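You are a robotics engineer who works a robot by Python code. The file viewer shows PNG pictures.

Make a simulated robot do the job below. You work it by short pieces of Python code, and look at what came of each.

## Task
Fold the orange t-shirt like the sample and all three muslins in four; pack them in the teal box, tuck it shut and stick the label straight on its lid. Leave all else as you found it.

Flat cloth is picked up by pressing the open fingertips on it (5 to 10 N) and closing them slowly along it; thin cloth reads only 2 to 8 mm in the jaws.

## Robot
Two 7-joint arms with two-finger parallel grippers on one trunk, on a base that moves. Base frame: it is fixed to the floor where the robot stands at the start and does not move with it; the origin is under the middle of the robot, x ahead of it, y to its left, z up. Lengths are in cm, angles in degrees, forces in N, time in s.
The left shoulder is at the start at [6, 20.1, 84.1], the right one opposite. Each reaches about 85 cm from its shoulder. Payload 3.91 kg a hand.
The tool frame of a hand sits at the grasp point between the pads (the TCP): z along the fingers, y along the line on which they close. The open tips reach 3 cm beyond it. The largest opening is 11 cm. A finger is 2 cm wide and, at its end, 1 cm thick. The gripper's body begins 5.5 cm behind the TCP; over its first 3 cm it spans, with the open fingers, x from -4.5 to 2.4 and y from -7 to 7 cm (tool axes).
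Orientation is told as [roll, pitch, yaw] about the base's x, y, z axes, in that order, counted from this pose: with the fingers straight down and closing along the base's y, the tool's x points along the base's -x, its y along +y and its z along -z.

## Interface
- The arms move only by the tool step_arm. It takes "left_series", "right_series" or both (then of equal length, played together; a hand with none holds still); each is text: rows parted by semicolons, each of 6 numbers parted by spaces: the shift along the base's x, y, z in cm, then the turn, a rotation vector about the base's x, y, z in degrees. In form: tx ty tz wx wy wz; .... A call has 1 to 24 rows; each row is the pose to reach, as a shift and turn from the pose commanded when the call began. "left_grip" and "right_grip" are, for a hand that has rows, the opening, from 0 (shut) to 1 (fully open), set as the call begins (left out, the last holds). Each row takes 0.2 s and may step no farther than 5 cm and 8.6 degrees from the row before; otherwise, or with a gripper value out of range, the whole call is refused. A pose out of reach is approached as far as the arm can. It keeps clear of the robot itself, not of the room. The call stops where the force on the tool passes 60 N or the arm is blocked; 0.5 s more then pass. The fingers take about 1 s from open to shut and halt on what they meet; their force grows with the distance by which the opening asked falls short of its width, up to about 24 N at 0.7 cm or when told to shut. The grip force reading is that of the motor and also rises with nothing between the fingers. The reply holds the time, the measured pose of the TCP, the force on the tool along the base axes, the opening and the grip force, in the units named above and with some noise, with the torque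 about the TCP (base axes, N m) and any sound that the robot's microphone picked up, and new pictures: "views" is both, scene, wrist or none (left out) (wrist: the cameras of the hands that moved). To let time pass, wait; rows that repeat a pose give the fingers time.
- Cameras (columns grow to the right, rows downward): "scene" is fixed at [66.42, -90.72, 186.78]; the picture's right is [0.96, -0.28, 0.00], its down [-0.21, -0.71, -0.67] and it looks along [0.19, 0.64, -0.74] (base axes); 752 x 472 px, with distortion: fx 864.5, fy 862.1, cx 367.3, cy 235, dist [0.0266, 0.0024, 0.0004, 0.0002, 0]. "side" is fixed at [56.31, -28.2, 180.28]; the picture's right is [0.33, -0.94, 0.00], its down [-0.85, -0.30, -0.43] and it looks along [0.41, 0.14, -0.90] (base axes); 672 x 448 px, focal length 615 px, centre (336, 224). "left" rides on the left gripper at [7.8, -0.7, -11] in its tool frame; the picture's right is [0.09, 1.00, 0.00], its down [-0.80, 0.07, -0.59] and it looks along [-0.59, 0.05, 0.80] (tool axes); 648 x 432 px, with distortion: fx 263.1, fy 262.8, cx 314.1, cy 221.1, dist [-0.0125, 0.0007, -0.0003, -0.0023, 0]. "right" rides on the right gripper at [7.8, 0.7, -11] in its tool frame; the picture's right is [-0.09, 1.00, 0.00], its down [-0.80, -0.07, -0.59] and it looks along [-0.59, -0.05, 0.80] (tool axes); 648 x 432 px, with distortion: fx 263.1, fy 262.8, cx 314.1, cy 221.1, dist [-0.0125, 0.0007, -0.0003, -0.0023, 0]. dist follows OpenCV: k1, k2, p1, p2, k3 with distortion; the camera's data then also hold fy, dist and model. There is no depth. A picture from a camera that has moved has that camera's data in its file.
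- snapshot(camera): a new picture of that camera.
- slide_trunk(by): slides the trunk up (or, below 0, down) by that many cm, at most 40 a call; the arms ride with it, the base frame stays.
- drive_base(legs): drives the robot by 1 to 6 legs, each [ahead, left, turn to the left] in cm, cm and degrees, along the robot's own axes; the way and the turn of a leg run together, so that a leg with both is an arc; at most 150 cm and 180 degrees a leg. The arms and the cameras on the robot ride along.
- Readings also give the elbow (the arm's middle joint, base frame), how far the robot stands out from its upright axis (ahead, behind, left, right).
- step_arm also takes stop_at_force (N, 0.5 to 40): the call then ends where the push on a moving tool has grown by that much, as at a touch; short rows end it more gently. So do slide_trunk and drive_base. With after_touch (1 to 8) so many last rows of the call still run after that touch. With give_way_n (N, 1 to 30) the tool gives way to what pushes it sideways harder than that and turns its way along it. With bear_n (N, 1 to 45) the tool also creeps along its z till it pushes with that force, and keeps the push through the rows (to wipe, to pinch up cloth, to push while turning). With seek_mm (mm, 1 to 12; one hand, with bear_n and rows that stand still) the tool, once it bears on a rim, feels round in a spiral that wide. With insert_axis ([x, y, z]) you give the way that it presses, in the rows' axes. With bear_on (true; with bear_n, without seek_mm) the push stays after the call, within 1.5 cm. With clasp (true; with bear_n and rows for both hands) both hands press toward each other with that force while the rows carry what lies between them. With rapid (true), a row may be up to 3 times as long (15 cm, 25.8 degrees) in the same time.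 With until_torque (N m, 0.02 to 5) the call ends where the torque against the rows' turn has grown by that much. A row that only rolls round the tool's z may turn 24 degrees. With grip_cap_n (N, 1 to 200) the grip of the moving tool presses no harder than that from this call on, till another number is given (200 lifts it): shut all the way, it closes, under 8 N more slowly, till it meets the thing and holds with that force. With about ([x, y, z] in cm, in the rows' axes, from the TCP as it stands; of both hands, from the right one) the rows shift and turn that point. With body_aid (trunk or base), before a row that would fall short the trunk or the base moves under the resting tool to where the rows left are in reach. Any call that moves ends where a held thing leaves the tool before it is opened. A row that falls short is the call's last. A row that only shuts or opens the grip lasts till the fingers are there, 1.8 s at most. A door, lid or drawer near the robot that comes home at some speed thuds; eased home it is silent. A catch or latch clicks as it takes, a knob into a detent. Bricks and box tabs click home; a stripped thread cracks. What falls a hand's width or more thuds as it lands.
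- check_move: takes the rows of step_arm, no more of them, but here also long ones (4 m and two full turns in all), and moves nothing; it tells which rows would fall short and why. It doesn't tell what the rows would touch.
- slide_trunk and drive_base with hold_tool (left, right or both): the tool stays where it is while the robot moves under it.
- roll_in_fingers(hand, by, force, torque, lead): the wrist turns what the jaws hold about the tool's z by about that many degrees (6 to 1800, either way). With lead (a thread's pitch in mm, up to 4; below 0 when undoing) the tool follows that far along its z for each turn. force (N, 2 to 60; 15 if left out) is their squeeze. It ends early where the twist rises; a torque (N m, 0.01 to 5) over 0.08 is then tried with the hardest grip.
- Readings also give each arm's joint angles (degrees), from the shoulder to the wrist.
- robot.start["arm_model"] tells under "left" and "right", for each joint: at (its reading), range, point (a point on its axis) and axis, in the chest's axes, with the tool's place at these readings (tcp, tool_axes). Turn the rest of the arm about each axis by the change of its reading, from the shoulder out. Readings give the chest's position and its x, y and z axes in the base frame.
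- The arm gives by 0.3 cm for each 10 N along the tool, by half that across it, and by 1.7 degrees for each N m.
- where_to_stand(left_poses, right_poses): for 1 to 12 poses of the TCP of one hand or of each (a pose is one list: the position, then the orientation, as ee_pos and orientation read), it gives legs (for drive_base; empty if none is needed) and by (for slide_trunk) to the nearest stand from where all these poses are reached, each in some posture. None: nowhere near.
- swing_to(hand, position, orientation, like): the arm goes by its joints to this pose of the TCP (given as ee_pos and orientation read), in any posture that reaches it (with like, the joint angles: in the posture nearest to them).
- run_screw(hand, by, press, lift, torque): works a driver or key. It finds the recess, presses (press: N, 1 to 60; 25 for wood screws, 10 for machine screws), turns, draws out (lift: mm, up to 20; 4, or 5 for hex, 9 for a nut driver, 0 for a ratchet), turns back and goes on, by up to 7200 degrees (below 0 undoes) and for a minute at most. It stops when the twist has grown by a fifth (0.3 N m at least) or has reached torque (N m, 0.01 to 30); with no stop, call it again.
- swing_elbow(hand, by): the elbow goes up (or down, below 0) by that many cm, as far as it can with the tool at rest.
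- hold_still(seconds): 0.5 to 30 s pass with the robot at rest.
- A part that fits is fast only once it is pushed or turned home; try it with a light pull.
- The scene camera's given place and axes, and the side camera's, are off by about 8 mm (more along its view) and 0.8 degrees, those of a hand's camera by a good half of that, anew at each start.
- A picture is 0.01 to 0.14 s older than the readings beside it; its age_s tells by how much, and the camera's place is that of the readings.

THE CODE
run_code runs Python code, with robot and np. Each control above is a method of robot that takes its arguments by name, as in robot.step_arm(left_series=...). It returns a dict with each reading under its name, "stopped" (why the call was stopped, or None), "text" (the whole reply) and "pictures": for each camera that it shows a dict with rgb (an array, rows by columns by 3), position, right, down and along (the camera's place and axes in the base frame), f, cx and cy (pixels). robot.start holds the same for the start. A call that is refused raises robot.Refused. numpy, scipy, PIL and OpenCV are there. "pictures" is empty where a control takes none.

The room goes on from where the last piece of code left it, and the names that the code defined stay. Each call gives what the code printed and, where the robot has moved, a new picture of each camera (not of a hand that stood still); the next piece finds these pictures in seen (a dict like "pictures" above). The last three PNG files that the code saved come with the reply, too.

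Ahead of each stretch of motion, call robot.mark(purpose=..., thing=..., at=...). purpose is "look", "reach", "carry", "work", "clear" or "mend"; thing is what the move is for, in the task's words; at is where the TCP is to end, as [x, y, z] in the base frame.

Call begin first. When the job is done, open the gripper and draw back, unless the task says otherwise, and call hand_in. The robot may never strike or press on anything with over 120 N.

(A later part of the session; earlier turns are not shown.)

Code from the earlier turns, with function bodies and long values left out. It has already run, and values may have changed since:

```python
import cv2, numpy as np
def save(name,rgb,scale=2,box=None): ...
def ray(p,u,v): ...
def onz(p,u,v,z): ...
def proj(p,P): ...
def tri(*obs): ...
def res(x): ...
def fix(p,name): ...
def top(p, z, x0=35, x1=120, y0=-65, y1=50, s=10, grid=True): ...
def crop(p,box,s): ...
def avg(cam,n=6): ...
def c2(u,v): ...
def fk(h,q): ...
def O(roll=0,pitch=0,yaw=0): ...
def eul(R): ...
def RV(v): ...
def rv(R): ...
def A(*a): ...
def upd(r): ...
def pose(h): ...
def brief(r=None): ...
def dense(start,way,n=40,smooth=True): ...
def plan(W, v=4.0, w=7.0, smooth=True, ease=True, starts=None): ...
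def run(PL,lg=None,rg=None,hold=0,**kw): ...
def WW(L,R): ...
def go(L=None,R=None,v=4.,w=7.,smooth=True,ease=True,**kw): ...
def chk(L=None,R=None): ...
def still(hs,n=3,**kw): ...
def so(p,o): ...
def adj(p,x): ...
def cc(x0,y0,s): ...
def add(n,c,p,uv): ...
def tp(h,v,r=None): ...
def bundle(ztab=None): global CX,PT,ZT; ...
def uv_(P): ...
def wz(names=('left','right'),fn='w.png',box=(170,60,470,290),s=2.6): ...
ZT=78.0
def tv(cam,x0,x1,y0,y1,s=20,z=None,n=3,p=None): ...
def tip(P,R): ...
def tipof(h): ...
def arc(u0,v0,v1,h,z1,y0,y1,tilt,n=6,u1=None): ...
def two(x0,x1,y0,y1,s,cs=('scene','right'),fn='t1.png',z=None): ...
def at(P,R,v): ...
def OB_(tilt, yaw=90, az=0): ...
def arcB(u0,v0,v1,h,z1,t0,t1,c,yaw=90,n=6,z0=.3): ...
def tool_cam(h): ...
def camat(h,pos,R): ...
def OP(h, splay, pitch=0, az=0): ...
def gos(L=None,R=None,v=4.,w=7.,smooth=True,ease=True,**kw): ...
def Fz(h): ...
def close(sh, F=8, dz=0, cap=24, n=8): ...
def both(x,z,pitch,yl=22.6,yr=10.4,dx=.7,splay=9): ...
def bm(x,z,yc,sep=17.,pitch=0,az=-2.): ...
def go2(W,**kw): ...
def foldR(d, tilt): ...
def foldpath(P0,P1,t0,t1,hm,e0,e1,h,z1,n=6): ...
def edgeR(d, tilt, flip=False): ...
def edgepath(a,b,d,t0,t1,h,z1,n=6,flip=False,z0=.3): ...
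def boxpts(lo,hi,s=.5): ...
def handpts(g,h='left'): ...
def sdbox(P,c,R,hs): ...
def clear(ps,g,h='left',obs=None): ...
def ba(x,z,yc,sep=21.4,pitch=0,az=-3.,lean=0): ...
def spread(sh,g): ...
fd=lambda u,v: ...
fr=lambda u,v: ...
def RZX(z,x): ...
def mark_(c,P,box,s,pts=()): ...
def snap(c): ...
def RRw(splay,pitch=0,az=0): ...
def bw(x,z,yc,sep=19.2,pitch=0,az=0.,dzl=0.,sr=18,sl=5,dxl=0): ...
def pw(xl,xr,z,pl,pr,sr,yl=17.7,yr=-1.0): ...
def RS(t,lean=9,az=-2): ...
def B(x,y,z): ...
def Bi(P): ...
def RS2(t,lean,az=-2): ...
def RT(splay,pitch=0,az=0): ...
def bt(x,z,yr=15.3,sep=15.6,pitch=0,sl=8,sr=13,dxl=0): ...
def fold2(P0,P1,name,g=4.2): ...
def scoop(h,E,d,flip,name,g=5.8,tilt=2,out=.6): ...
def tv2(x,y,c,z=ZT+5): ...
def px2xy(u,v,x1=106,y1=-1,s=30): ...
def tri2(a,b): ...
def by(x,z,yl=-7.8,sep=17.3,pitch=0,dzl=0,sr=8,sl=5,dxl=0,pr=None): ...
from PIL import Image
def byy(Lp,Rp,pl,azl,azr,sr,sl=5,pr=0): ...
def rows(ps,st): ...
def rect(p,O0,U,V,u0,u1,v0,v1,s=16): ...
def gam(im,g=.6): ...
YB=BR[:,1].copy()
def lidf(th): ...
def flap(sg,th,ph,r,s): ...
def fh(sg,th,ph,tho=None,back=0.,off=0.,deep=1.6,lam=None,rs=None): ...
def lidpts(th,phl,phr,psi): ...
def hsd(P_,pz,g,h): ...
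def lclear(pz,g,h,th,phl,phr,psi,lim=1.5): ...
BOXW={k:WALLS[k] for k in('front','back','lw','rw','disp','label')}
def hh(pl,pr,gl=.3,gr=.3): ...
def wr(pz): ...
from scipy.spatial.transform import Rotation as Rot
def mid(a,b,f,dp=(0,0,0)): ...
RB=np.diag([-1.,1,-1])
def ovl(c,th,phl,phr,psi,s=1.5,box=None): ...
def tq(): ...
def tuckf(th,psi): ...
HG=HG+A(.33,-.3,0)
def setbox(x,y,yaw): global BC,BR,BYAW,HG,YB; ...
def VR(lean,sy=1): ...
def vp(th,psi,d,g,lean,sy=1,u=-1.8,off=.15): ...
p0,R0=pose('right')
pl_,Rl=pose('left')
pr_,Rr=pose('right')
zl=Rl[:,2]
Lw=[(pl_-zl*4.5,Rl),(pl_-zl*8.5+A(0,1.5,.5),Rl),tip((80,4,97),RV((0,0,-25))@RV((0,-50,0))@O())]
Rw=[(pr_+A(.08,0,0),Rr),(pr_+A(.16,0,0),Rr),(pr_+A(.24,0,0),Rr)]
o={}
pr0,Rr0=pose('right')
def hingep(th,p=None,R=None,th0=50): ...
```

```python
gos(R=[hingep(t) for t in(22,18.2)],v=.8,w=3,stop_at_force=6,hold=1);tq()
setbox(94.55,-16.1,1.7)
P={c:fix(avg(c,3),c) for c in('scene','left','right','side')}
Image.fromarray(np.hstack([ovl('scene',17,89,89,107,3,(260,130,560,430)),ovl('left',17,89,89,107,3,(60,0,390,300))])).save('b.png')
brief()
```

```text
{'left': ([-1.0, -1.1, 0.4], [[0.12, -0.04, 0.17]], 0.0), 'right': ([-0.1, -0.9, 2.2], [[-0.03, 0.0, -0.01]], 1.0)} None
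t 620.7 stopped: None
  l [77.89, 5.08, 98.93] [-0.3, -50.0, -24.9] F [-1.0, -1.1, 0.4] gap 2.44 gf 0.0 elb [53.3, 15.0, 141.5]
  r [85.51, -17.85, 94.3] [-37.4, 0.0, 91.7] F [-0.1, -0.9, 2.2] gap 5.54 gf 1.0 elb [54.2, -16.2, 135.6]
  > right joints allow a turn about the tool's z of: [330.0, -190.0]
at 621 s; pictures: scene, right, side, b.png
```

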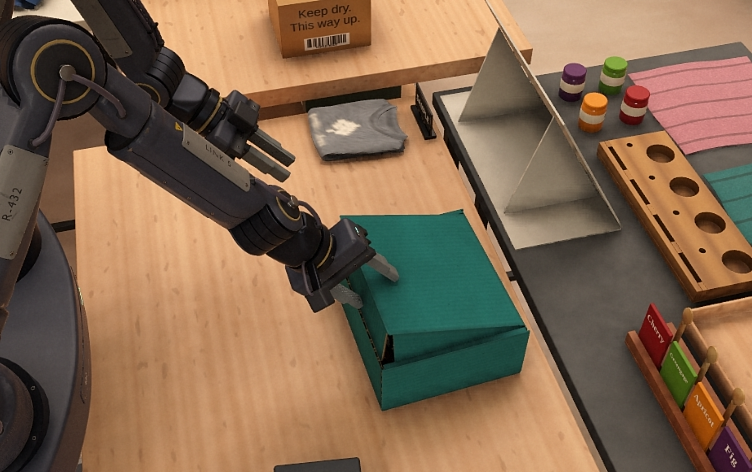

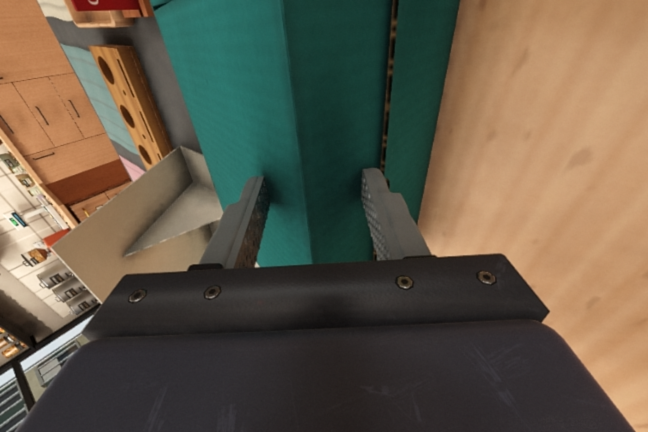

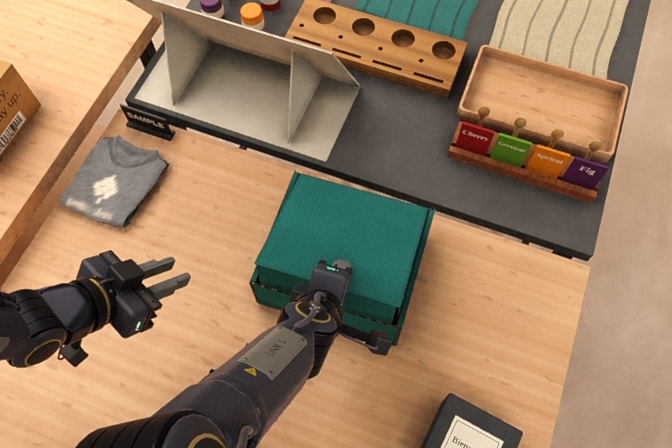

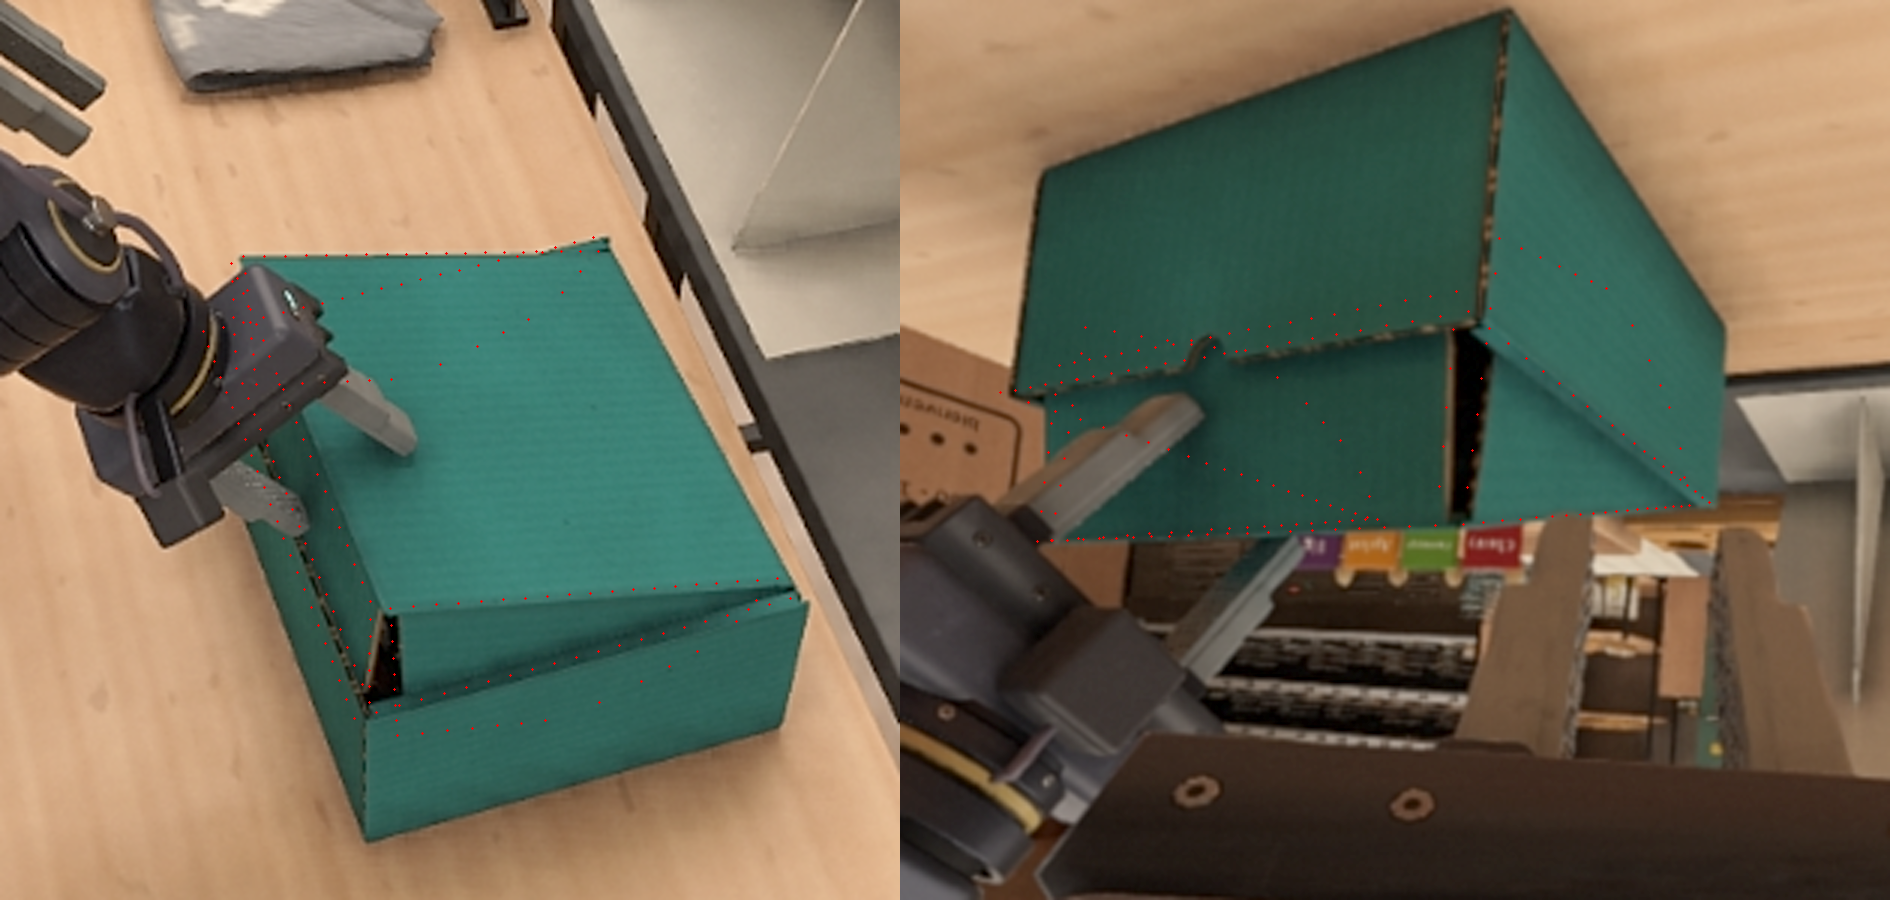

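```python
setbox(94.98,-16.05,1.7)
vr=(0,-2.77,3);Tr=tp('right',vr);print(Tr,Bi(Tr))
def rear(dth,lean): 
    Q=RV(YB*dth);return at(HG+Q@(Tr-HG),VR(lean),vr)
W=[rear(0,28),rear(-.5,18),rear(-2,12)]
gos(R=W,v=1.5,w=5,stop_at_force=12);tq()
W=[rear(-6,9),rear(-11,6),rear(-15,4),rear(-18.5,3)]
print(tip((0,0,0),O())[0],HG+RV(YB*-18.5)@(Tr-HG))
gos(R=W,v=.7,w=3,stop_at_force=14);tq()
brief();print(tp('right',vr))
P={c:fix(avg(c,3),c) for c in('scene','left','right','side')}
Image.fromarray(np.hstack([gam(crop(P['scene'],(260,130,560,430),3)),gam(crop(P['left'],(60,0,390,300),3))])).save('b.png')
```

```text
[ 89.53 -17.73  93.6 ] [-5.5  -1.52 93.6 ]
    {'left': ([-1.0, -0.9, 0.5], [[0.09, -0.02, 0.14]], 0.2), 'right': ([0.6, -0.1, 0.2], [[-0.04, 0.06, -0.02]], 0.1)} stopped in row 1 (right hand): the held thing left the tool; the commanded pose is now the measured one
[0. 0. 3.] [ 88.81 -17.75  88.21]
    {'left': ([-1.0, -0.9, 0.6], [[0.1, -0.02, 0.14]], 0.1), 'right': ([-0.9, 0.7, 2.0], [[-0.01, 0.03, 0.01]], 0.0)} None
t 625.0 stopped: None
  l [77.89, 5.05, 98.93] [-0.2, -50.0, -24.9] F [-1.0, -0.9, 0.6] gap 2.44 gf 0.1 elb [53.3, 15.0, 141.5]
  r [85.85, -17.87, 91.15] [-2.9, -0.1, 91.7] F [-0.9, 0.7, 2.0] gap 5.47 gf 0.0 elb [65.4, -33.5, 130.9]
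  > right joints allow a turn about the tool's z of: [270.0, -130.0]
[ 88.77 -17.78  88.29]
at 625 s; pictures: scene, right, side, b.png
```

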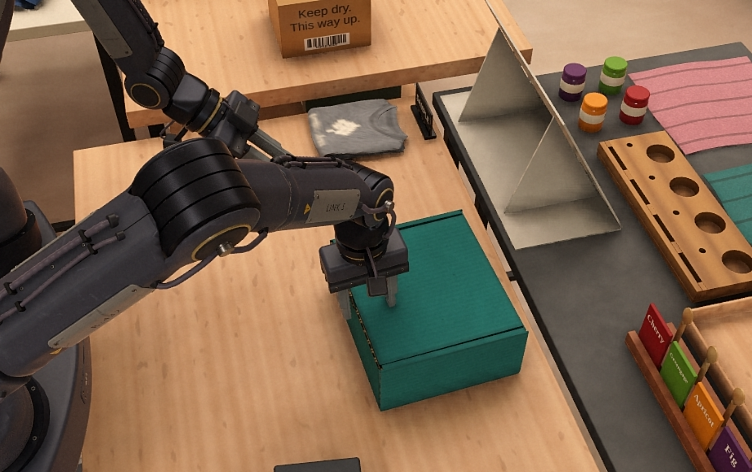

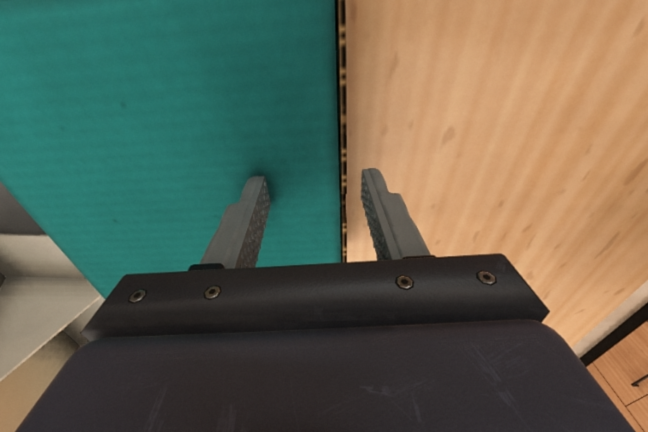

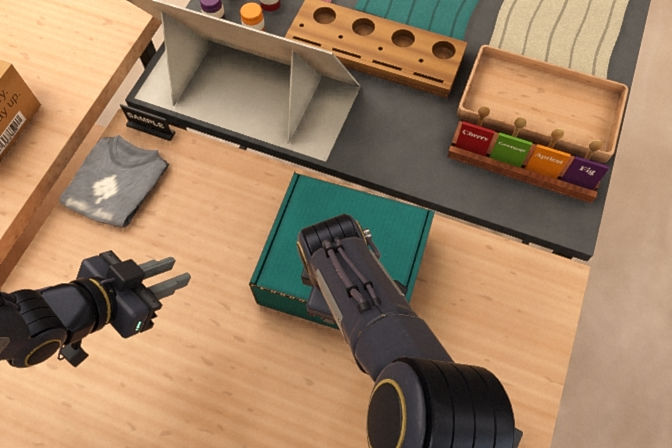

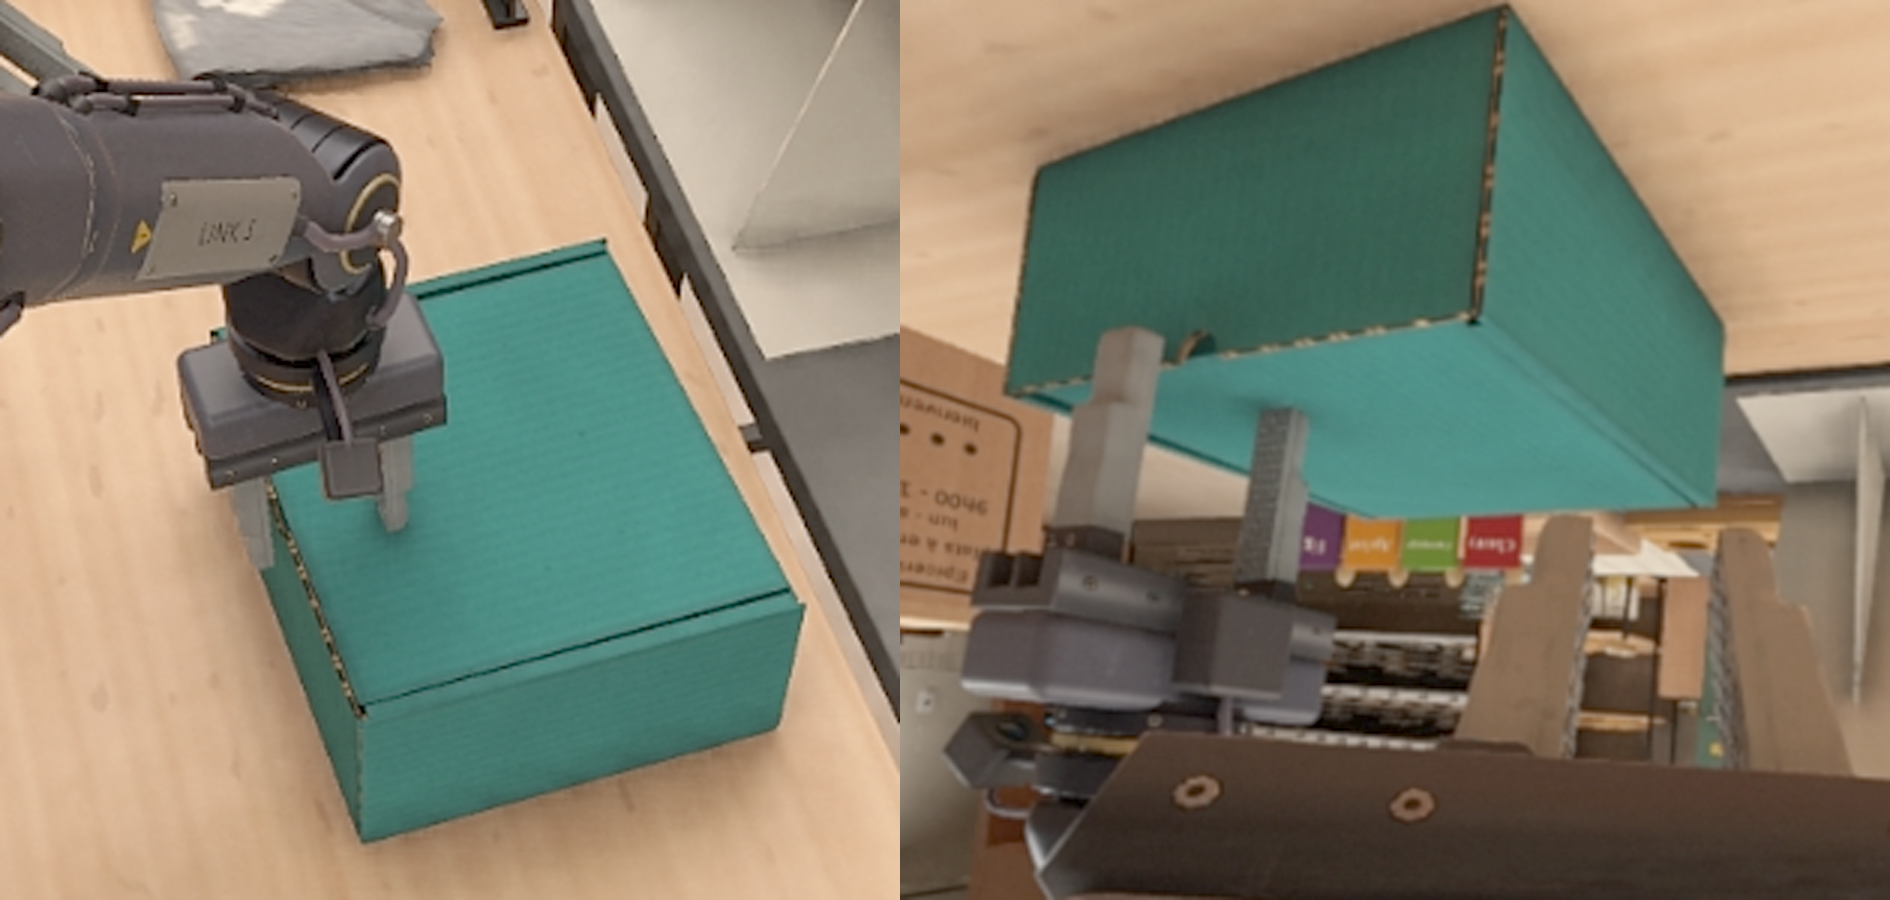

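```python
def LR(az,dip,side): # fingers along +x turned by az, dipping by dip; closing up-down; camera to the right (side=1) or left (-1)
    return RV((0,0,az))@RV((0,-(90-dip),0))@O(yaw=90*side)
def ori(R): return [float(v) for v in Rot.from_matrix(R@RB.T).as_euler('xyz',degrees=True)]
G0=A(66.2,-42.8,85.4)
for side in(1,-1):
  for dip in(6,20,45):
    pz=tip(G0,LR(-10,dip,side));pre=tip(G0-A(6,-1,-.6),LR(-10,dip,side));pl=tip((91,-16,90.3),LR(1.7,dip,side))
    r=robot.where_to_stand(right_poses=[[float(v) for v in q[0]]+ori(q[1]) for q in(pre,pz,pl)])
    print(side,dip,r['text'] if 'text' in r else r)
```

```text
1 6 legs: [[0.0, 7.5, 0.0]]
by: 0.0
1 20 legs: [[0.0, 7.5, 0.0]]
by: 0.0
1 45 legs: [[-7.5, 0.0, 0.0]]
by: 0.0
-1 6 legs: [[-7.5, 7.5, 0.0]]
by: 0.0
-1 20 legs: [[-7.5, 7.5, 0.0]]
by: 0.0
-1 45 legs: [[-7.5, 0.0, 0.0]]
by: 0.0
at 625 s; pictures: scene, side
```

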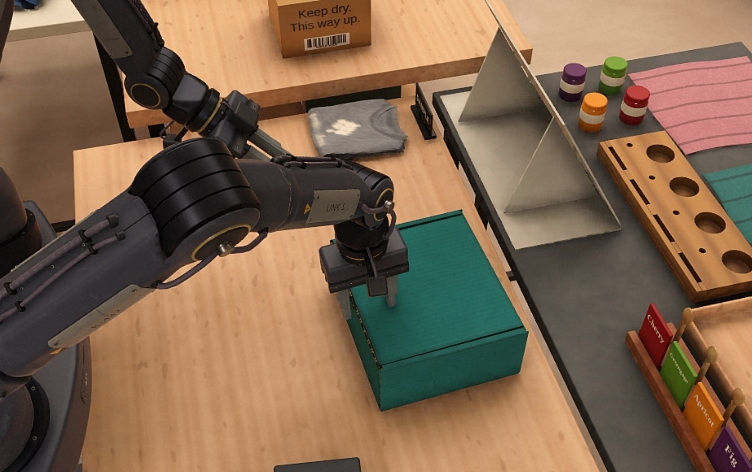

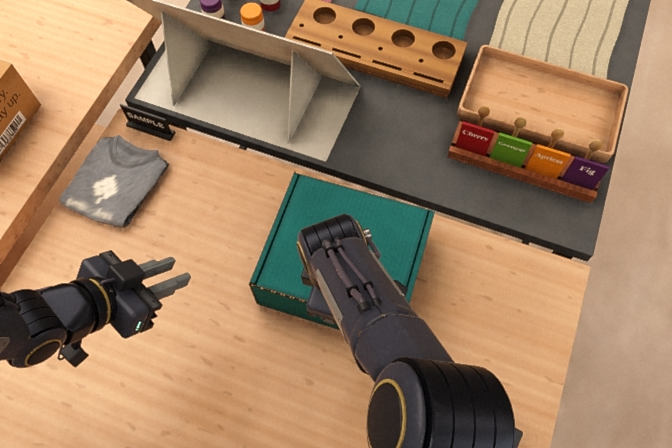

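```python
p0,R0=pose('right')
def lpath(D,side=1,dip=7):
    D=A(*D,0);R=LR(-10,dip,side)
    W=[(p0+A(0,0,7),R0),tip(A(72,-34,97)-D,LR(-5,55,side)),tip(A(62,-42,89)-D,LR(-10,20,side)),tip(A(61.5,-42,85.9)-D,R),tip(G0-D,R),tip(G0+A(-1,0,8)-D,R),tip(A(78,-28,95)-D,LR(-3,dip,side)),tip(A(91,-16,90.5)-D,LR(1.7,dip,side))]
    PL=plan({'right':W})['right'];idx=sorted(set(np.linspace(0,len(PL)-1,24).round().astype(int)))
    return robot.check_move(right_series=rows([PL[i] for i in idx],pose('right')))['text']
for D in[(0,0),(0,8),(0,12),(0,16),(-5,8),(-5,12),(-10,5),(-15,0),(-10,10)]:
    print(D,lpath(D))
```

```text
(0, 0) right hand would fall short: row 9, 10, 11, 12, 13, 14, 15, 16, 17, 18, 19, 20 (row 9: joint 4, 5 at its end (1 is at the shoulder); short by 3.9 cm and 7.0 degrees; another posture of the arm reaches the last pose; with body_aid the robot looks for a place from which the rows are in reach)
(0, 8) right hand would fall short: row 18, 19, 20, 21, 22, 23, 24 (row 18: the arm would meet the robot's body; short by 0.6 cm and 0.0 degrees; another posture of the arm reaches the last pose; with body_aid the robot looks for a place from which the rows are in reach)
(0, 12) every row is in reach
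(0, 16) every row is in reach
(-5, 8) every row is in reach
(-5, 12) every row is in reach
(-10, 5) every row is in reach
(-15, 0) every row is in reach
(-10, 10) every row is in reach
at 625 s; pictures: scene, side
```

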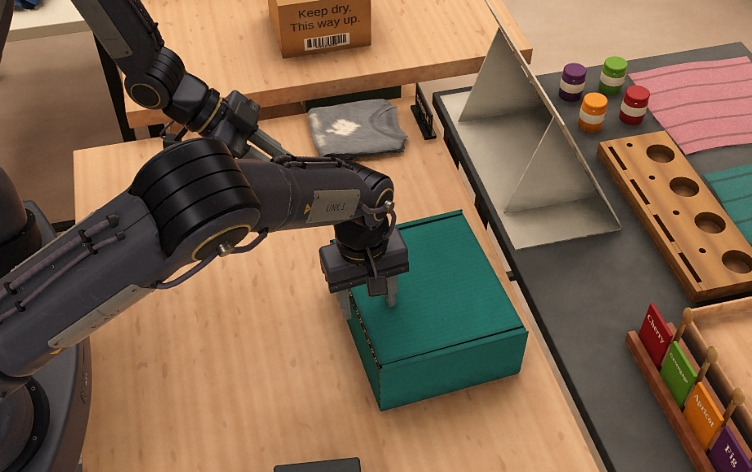

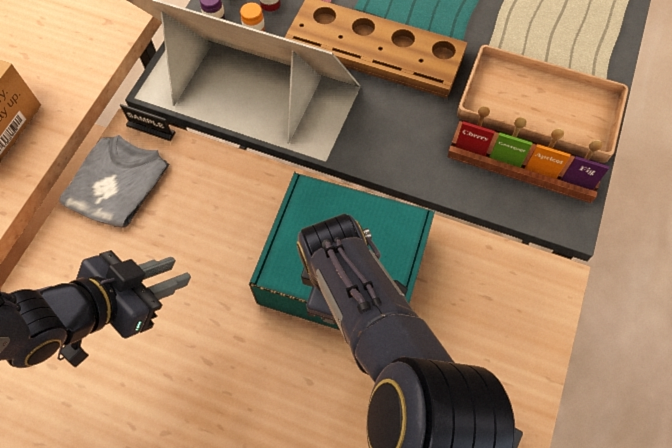

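```python
robot.mark(purpose='clear',thing='teal box, lid',at=[78,-35,102])
gos(R=[(p0+A(0,0,3.5),R0),(p0+A(-2,-4,8),R0),tip((79,-38,98),LR(-4,68,1))],rg=3.0,grip_cap_n=200,v=4)
robot.mark(purpose='reach',thing='label',at=[63,-42.3,85.8])
r=upd(robot.drive_base(legs=[[-1.5,13,0]]));print(r['text'])
P={c:fix(avg(c,4),c) for c in('scene','left','right','side')}
Image.fromarray(np.hstack([gam(crop(P['scene'],(280,170,560,430),3.4)),gam(crop(P['side'],(220,140,500,400),3.4))])).save('b.png')
```

```text
clock: 629.3
left_ee_pos: [76.48, 18.21, 98.93]
left_orientation: [-0.2, -50.0, -25.0]
left_force: [-1.2, -0.9, 0.6]
left_wrist_torque: [0.11, -0.03, 0.16]
left_finger_gap: 2.44
left_finger_force: 0.1
left_joint angles: [-0.3, 31.2, -16.4, 128.2, -44.7, -30.3, 4.9]
left_elbow: [51.9, 28.2, 141.5]
right_ee_pos: [76.41, -24.62, 100.79]
right_orientation: [-22.0, 0.0, 86.1]
right_force: [0.4, -0.2, -0.1]
right_wrist_torque: [0.01, 0.05, 0.0]
right_finger_gap: 2.98
right_finger_force: 0.1
right_joint angles: [-5.0, 25.8, -6.6, 115.9, -49.8, 22.5, -46.3]
right_elbow: [49.2, -31.1, 143.3]
trunk travel left (down, up): [-58.7, 0.3]
robot x, y, heading: [28.11, -1.69, -0.0]
stands out: [52.0, 29.0, 36.0, 36.0]
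chest position: [28.68, -1.73, 114.28]
chest axes: [[1.0, 0.0022, -0.0018], [-0.0022, 1.0, -0.0004], [0.0018, 0.0004, 1.0]]
at 629 s; pictures: scene, right, left, side, b.png
```

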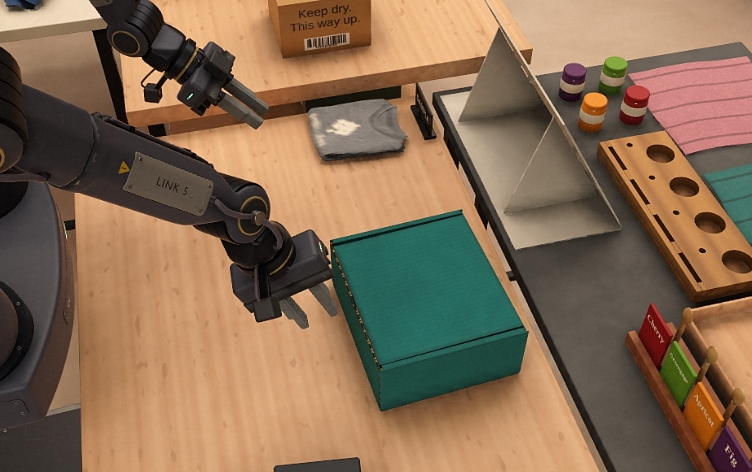

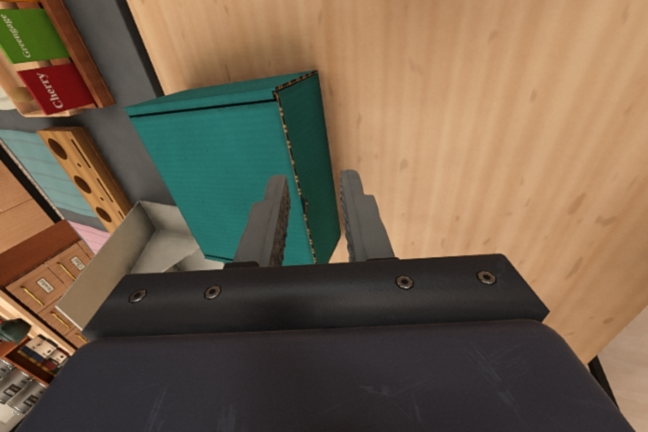

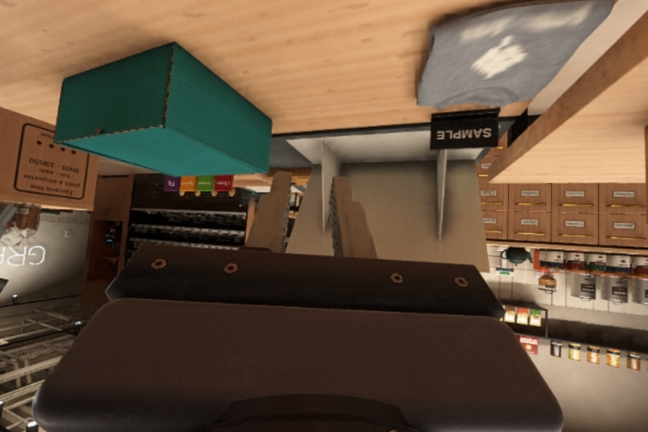

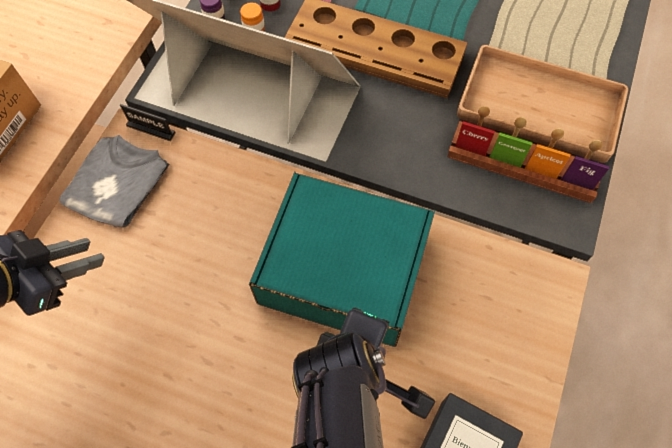

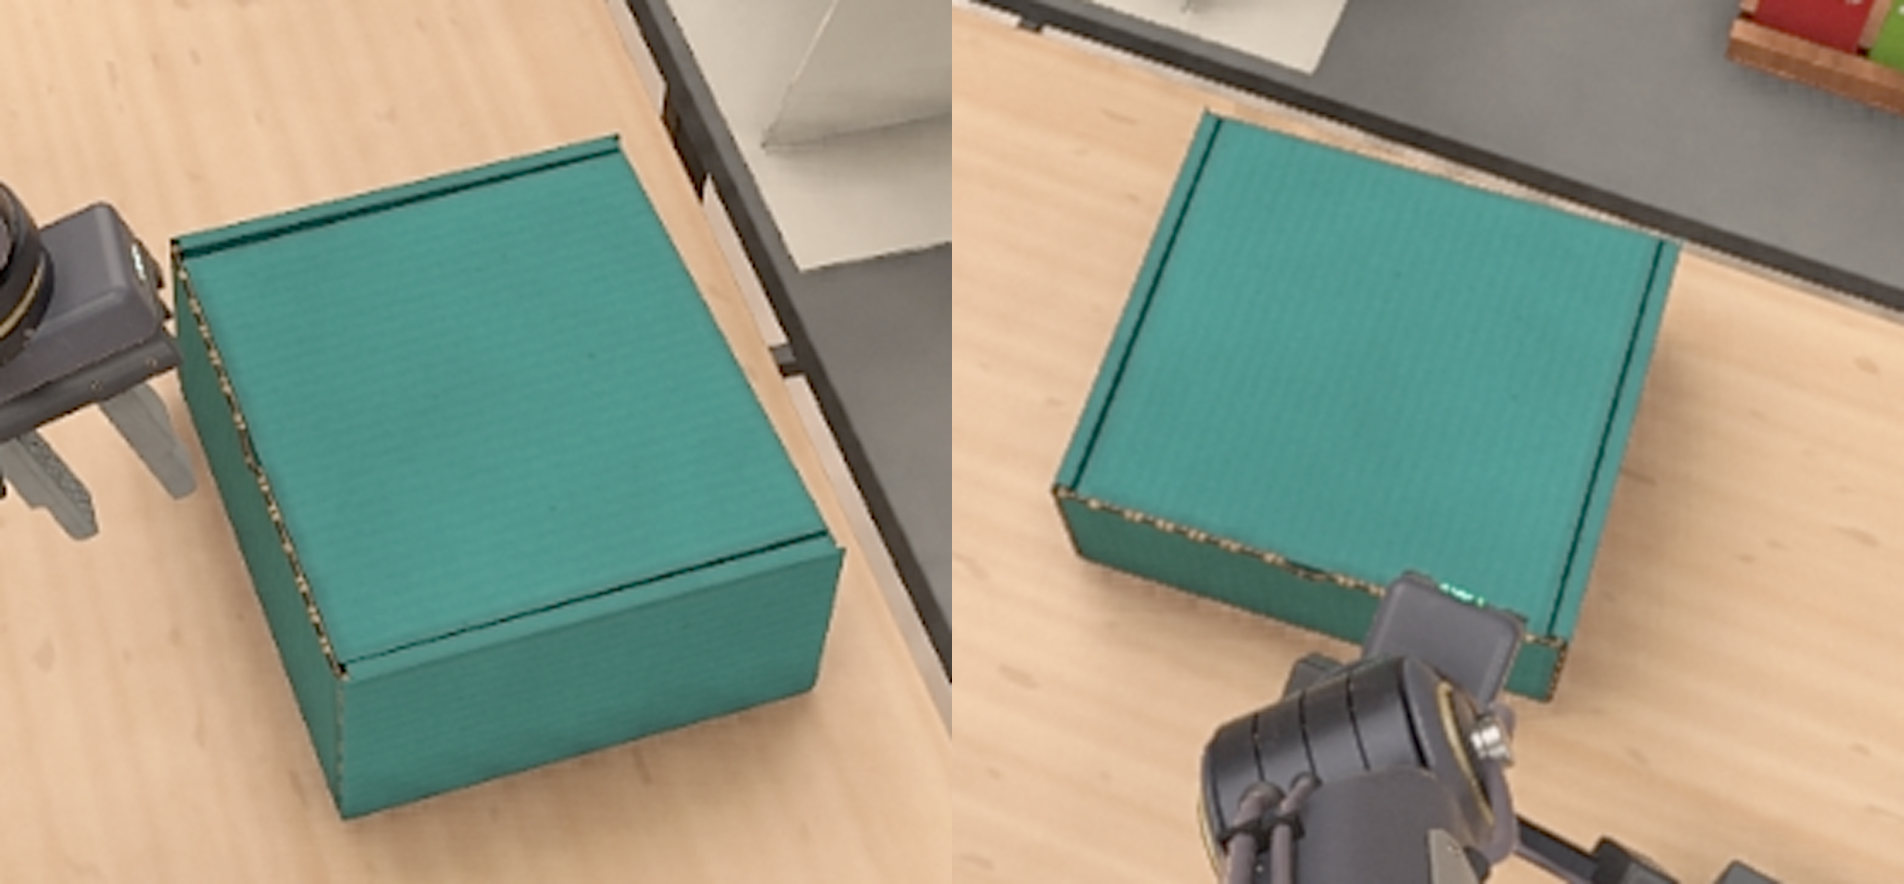

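```python
SH={'left':A(34.5,18.4,114.4),'right':A(34.4,-21.8,114.4)}
W=[tip((70,-35,95),LR(-7,48,1)),tip((62,-41.3,90.5),LR(-10,24,1)),tip((60.3,-41.8,87.6),LR(-10,12,1))]
PL=plan({'right':W})['right'];print(clear(PL,3,'right',BOXW),min((v@q[1].T+q[0])[:,2].min() for q in PL for v in handpts(3).values()))
chk(R=W+[tip(G0,LR(-10,7,1))])
gos(R=W,v=3.5,w=7,hold=1)
brief()
P={c:fix(avg(c,4),c) for c in('scene','left','right','side')}
Image.fromarray(gam(crop(P['right'],(100,0,548,300),4),.8)).save('b.png')
```

```text
{} 82.52021616681431
every row is in reach
t 632.5 stopped: None
  l [76.5, 18.12, 98.92] [-0.2, -50.0, -25.1] F [-1.0, -1.0, 0.4] gap 2.44 gf 0.0 elb [51.9, 28.2, 141.4]
  r [57.38, -41.35, 88.2] [-77.9, 0.1, 79.8] F [0.0, -0.1, -0.2] gap 2.98 gf 0.0 elb [54.2, -49.3, 116.2]
  > right joints allow a turn about the tool's z of: [300.0, -60.0]
at 633 s; pictures: scene, right, side, b.png
```

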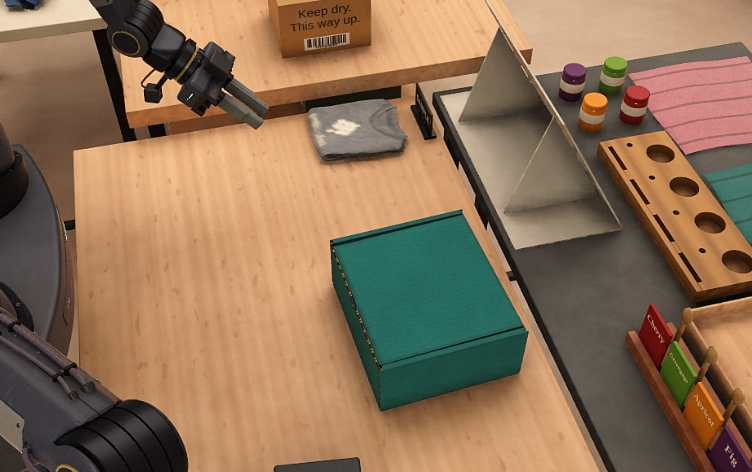

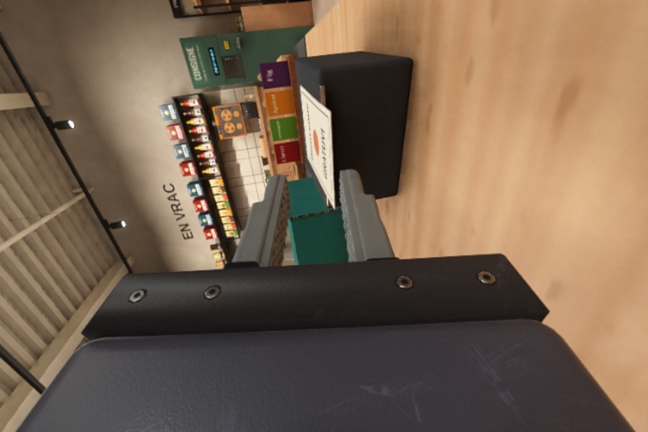

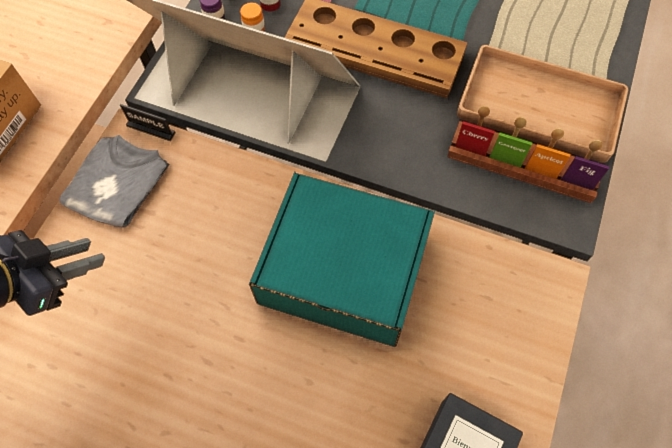

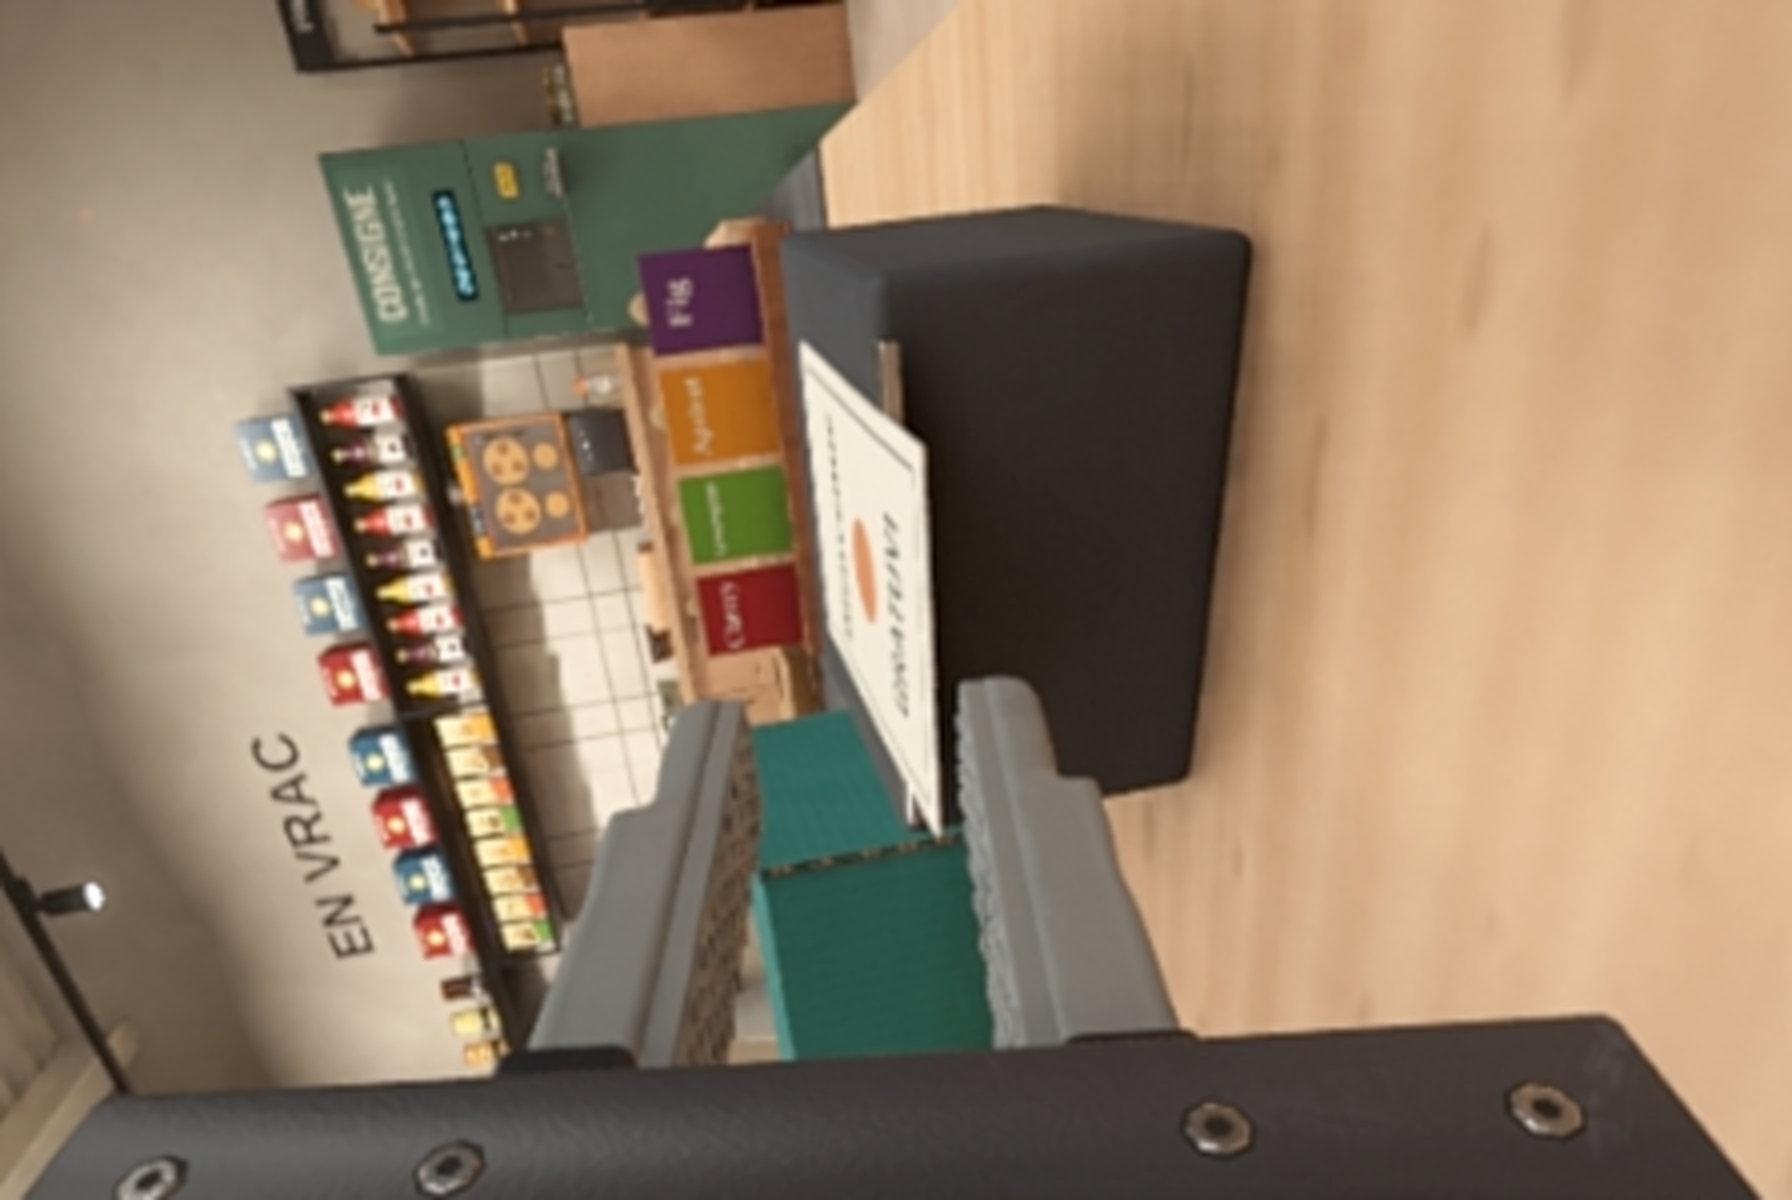

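```python
P={c:fix(avg(c,8),c) for c in('scene','right','side')}
pr=P['right'];sd=P['side']
Image.fromarray(np.hstack([crop(sd,(410,388,530,448),10)])).save('a.png')
q=lambda u,v:(100+u/4-.5+.125,v/4-.5+.125)
C={'FR':q(800,341),'NR':q(923,442),'NL':q(942,837),'FL':q(827,628)}
for z in(85.2,85.4,85.6): 
    X={k:onz(pr,*v,z) for k,v in C.items()};print(z,{k:np.round(v[:2],2) for k,v in X.items()},[round(float(np.linalg.norm(X[a]-X[b])),2) for a,b in(('FR','NR'),('FL','NL'),('NR','NL'),('FR','FL'))])
print(onz(pr,*q(1248,233),ZT),onz(pr,*q(1188,778),ZT),pr['position'])
Image.fromarray(np.hstack([tv('side',82,108,-30,-2,s=32,z=88.6,p=avg('side',6)),tv('scene',82,108,-30,-2,s=32,z=88.6,p=avg('scene',6))])).save('t1.png')
```

```text
85.2 {'FR': array([ 77.34, -47.48]), 'NR': array([ 64.33, -45.46]), 'NL': array([ 65.68, -37.4 ]), 'FL': array([ 79.65, -39.1 ])} [13.16, 14.07, 8.18, 8.69]
85.4 {'FR': array([ 75.97, -47.45]), 'NR': array([ 63.52, -45.53]), 'NL': array([ 64.81, -37.81]), 'FL': array([ 78.17, -39.44])} [12.6, 13.47, 7.83, 8.31]
85.6 {'FR': array([ 74.6 , -47.43]), 'NR': array([ 62.7 , -45.59]), 'NL': array([ 63.94, -38.21]), 'FL': array([ 76.7 , -39.77])} [12.04, 12.86, 7.48, 7.94]
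[ 66.72 -48.15  77.94] [ 68.7  -36.33  77.94] [ 45.3  -46.9   89.87]
at 633 s; pictures: a.png, t1.png
```

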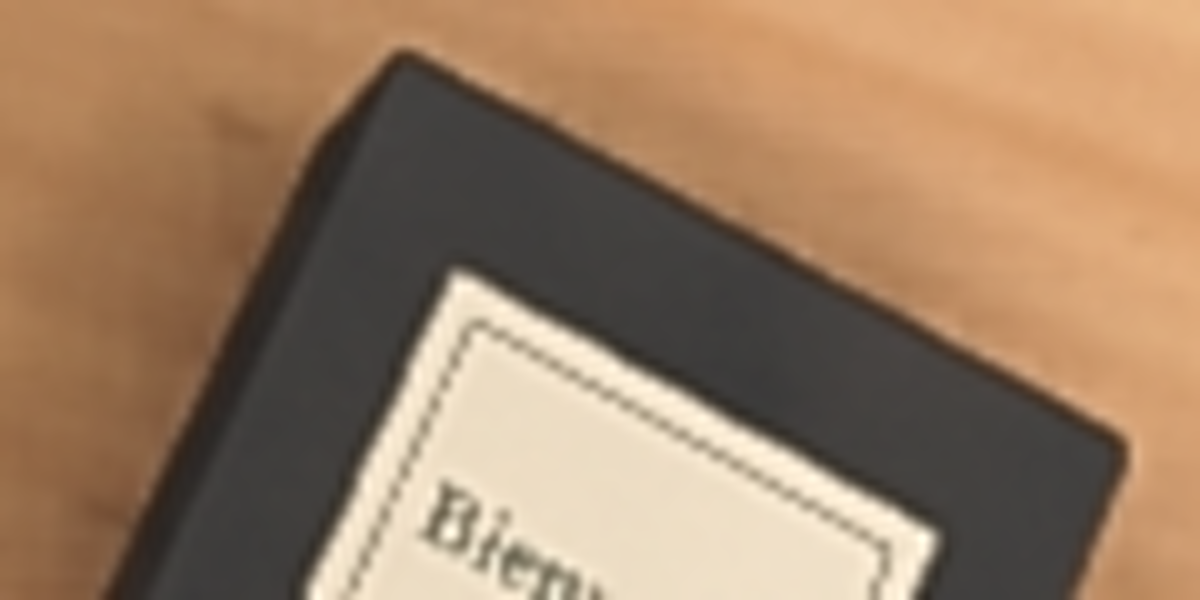

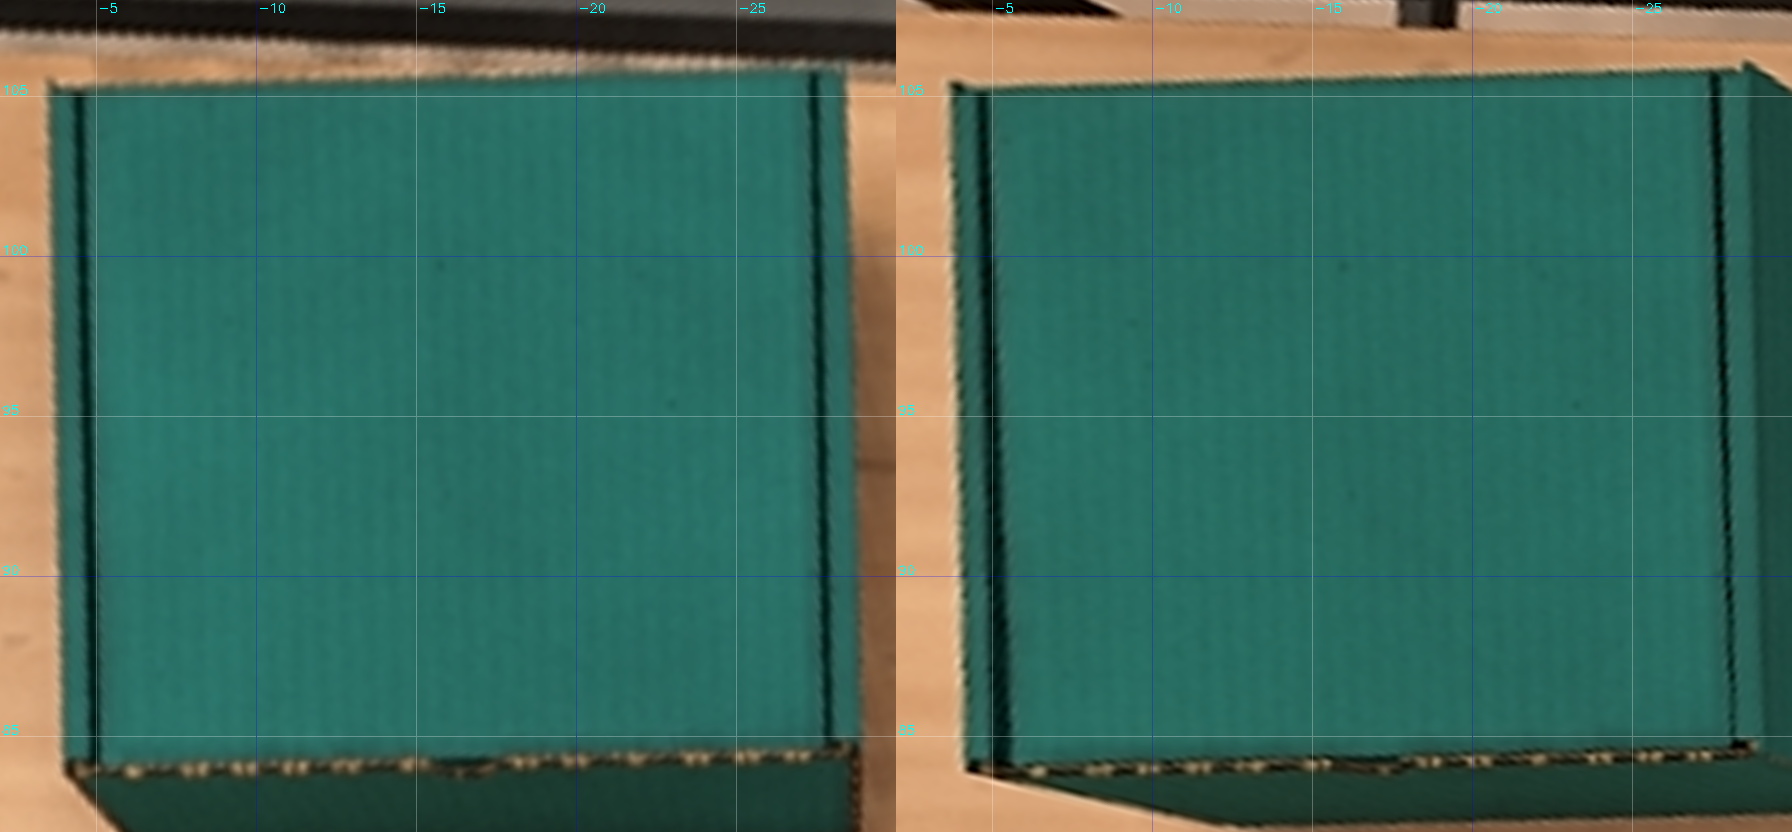

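```python
from scipy.optimize import least_squares
sFL=(410+45.5-.5,388+26.2-.5);sFR=(410+94.5-.5,388+53.4-.5);sL2=(410+30.3-.5,388+58.8-.5);sR2=(410+91.0-.5,388+60-.5)
a,b,c_=[onz(sd,*v,85.4) for v in(sFL,sFR,sL2)];print(a,b,np.linalg.norm(a-b),np.degrees(np.arctan2(*(a-c_)[1::-1])),np.degrees(np.arctan2(*(a-b)[1::-1]))-90)
wid=np.linalg.norm(a-b)
def lab(x):
    cx,cy,cz,yaw,pit,L=x[:6];R=RV((0,0,yaw))@RV((0,-pit,0));return {k:A(cx,cy,cz)+R@A(L*u,wid/2*v,0) for k,(u,v) in{'FR':(1,-1),'NR':(0,-1),'NL':(0,1),'FL':(1,1)}.items()}
def res(x):
    X=lab(x);return np.r_[np.concatenate([proj(pr,X[k])[0]-C[k] for k in C]),(x[5]-11.3)*2]
s=least_squares(res,[64,-42,85.4,-10,0,11.2]);print(np.round(s.x,2),np.round(s.fun,1));LABX=s.x
Pl={c:fix(avg(c,4),c) for c in('scene','side','left')}
pts=[tp('left',(x,y,3)) for x in(-1,1) for y in(-2.22,-1.22,1.22,2.22)]
def mk(p,box,s,pts):
    im=gam(crop(p,box,s),.8).copy()
    for u,v in proj(p,pts): cv2.circle(im,(int((u-box[0]+.5)*s),int((v-box[1]+.5)*s)),3,(255,0,0),-1)
    return im
setbox(94.84,-16.2,1.35)
cor=[B(x,y,z) for x in(-10.7,10.7) for y in(-12.4,12.4) for z in(ZT,88.6)]
Image.fromarray(np.hstack([mk(Pl['scene'],(210,70,290,150),7,pts),mk(Pl['side'],(45,220,125,300),7,pts),mk(Pl['left'],(40,20,290,244),2.5,cor)])).save('a.png')
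```

```text
[ 75.86 -40.19  85.4 ] [ 74.46 -47.94  85.4 ] 7.8654839184739185 -10.416040161957202 -10.230360953428644
[ 64.33 -41.62  85.36  -9.81   1.    11.65] [-0.5 -0.5  0.1  0.2 -0.1 -0.3  0.6  0.6  0.7]
at 633 s; pictures: a.png
```

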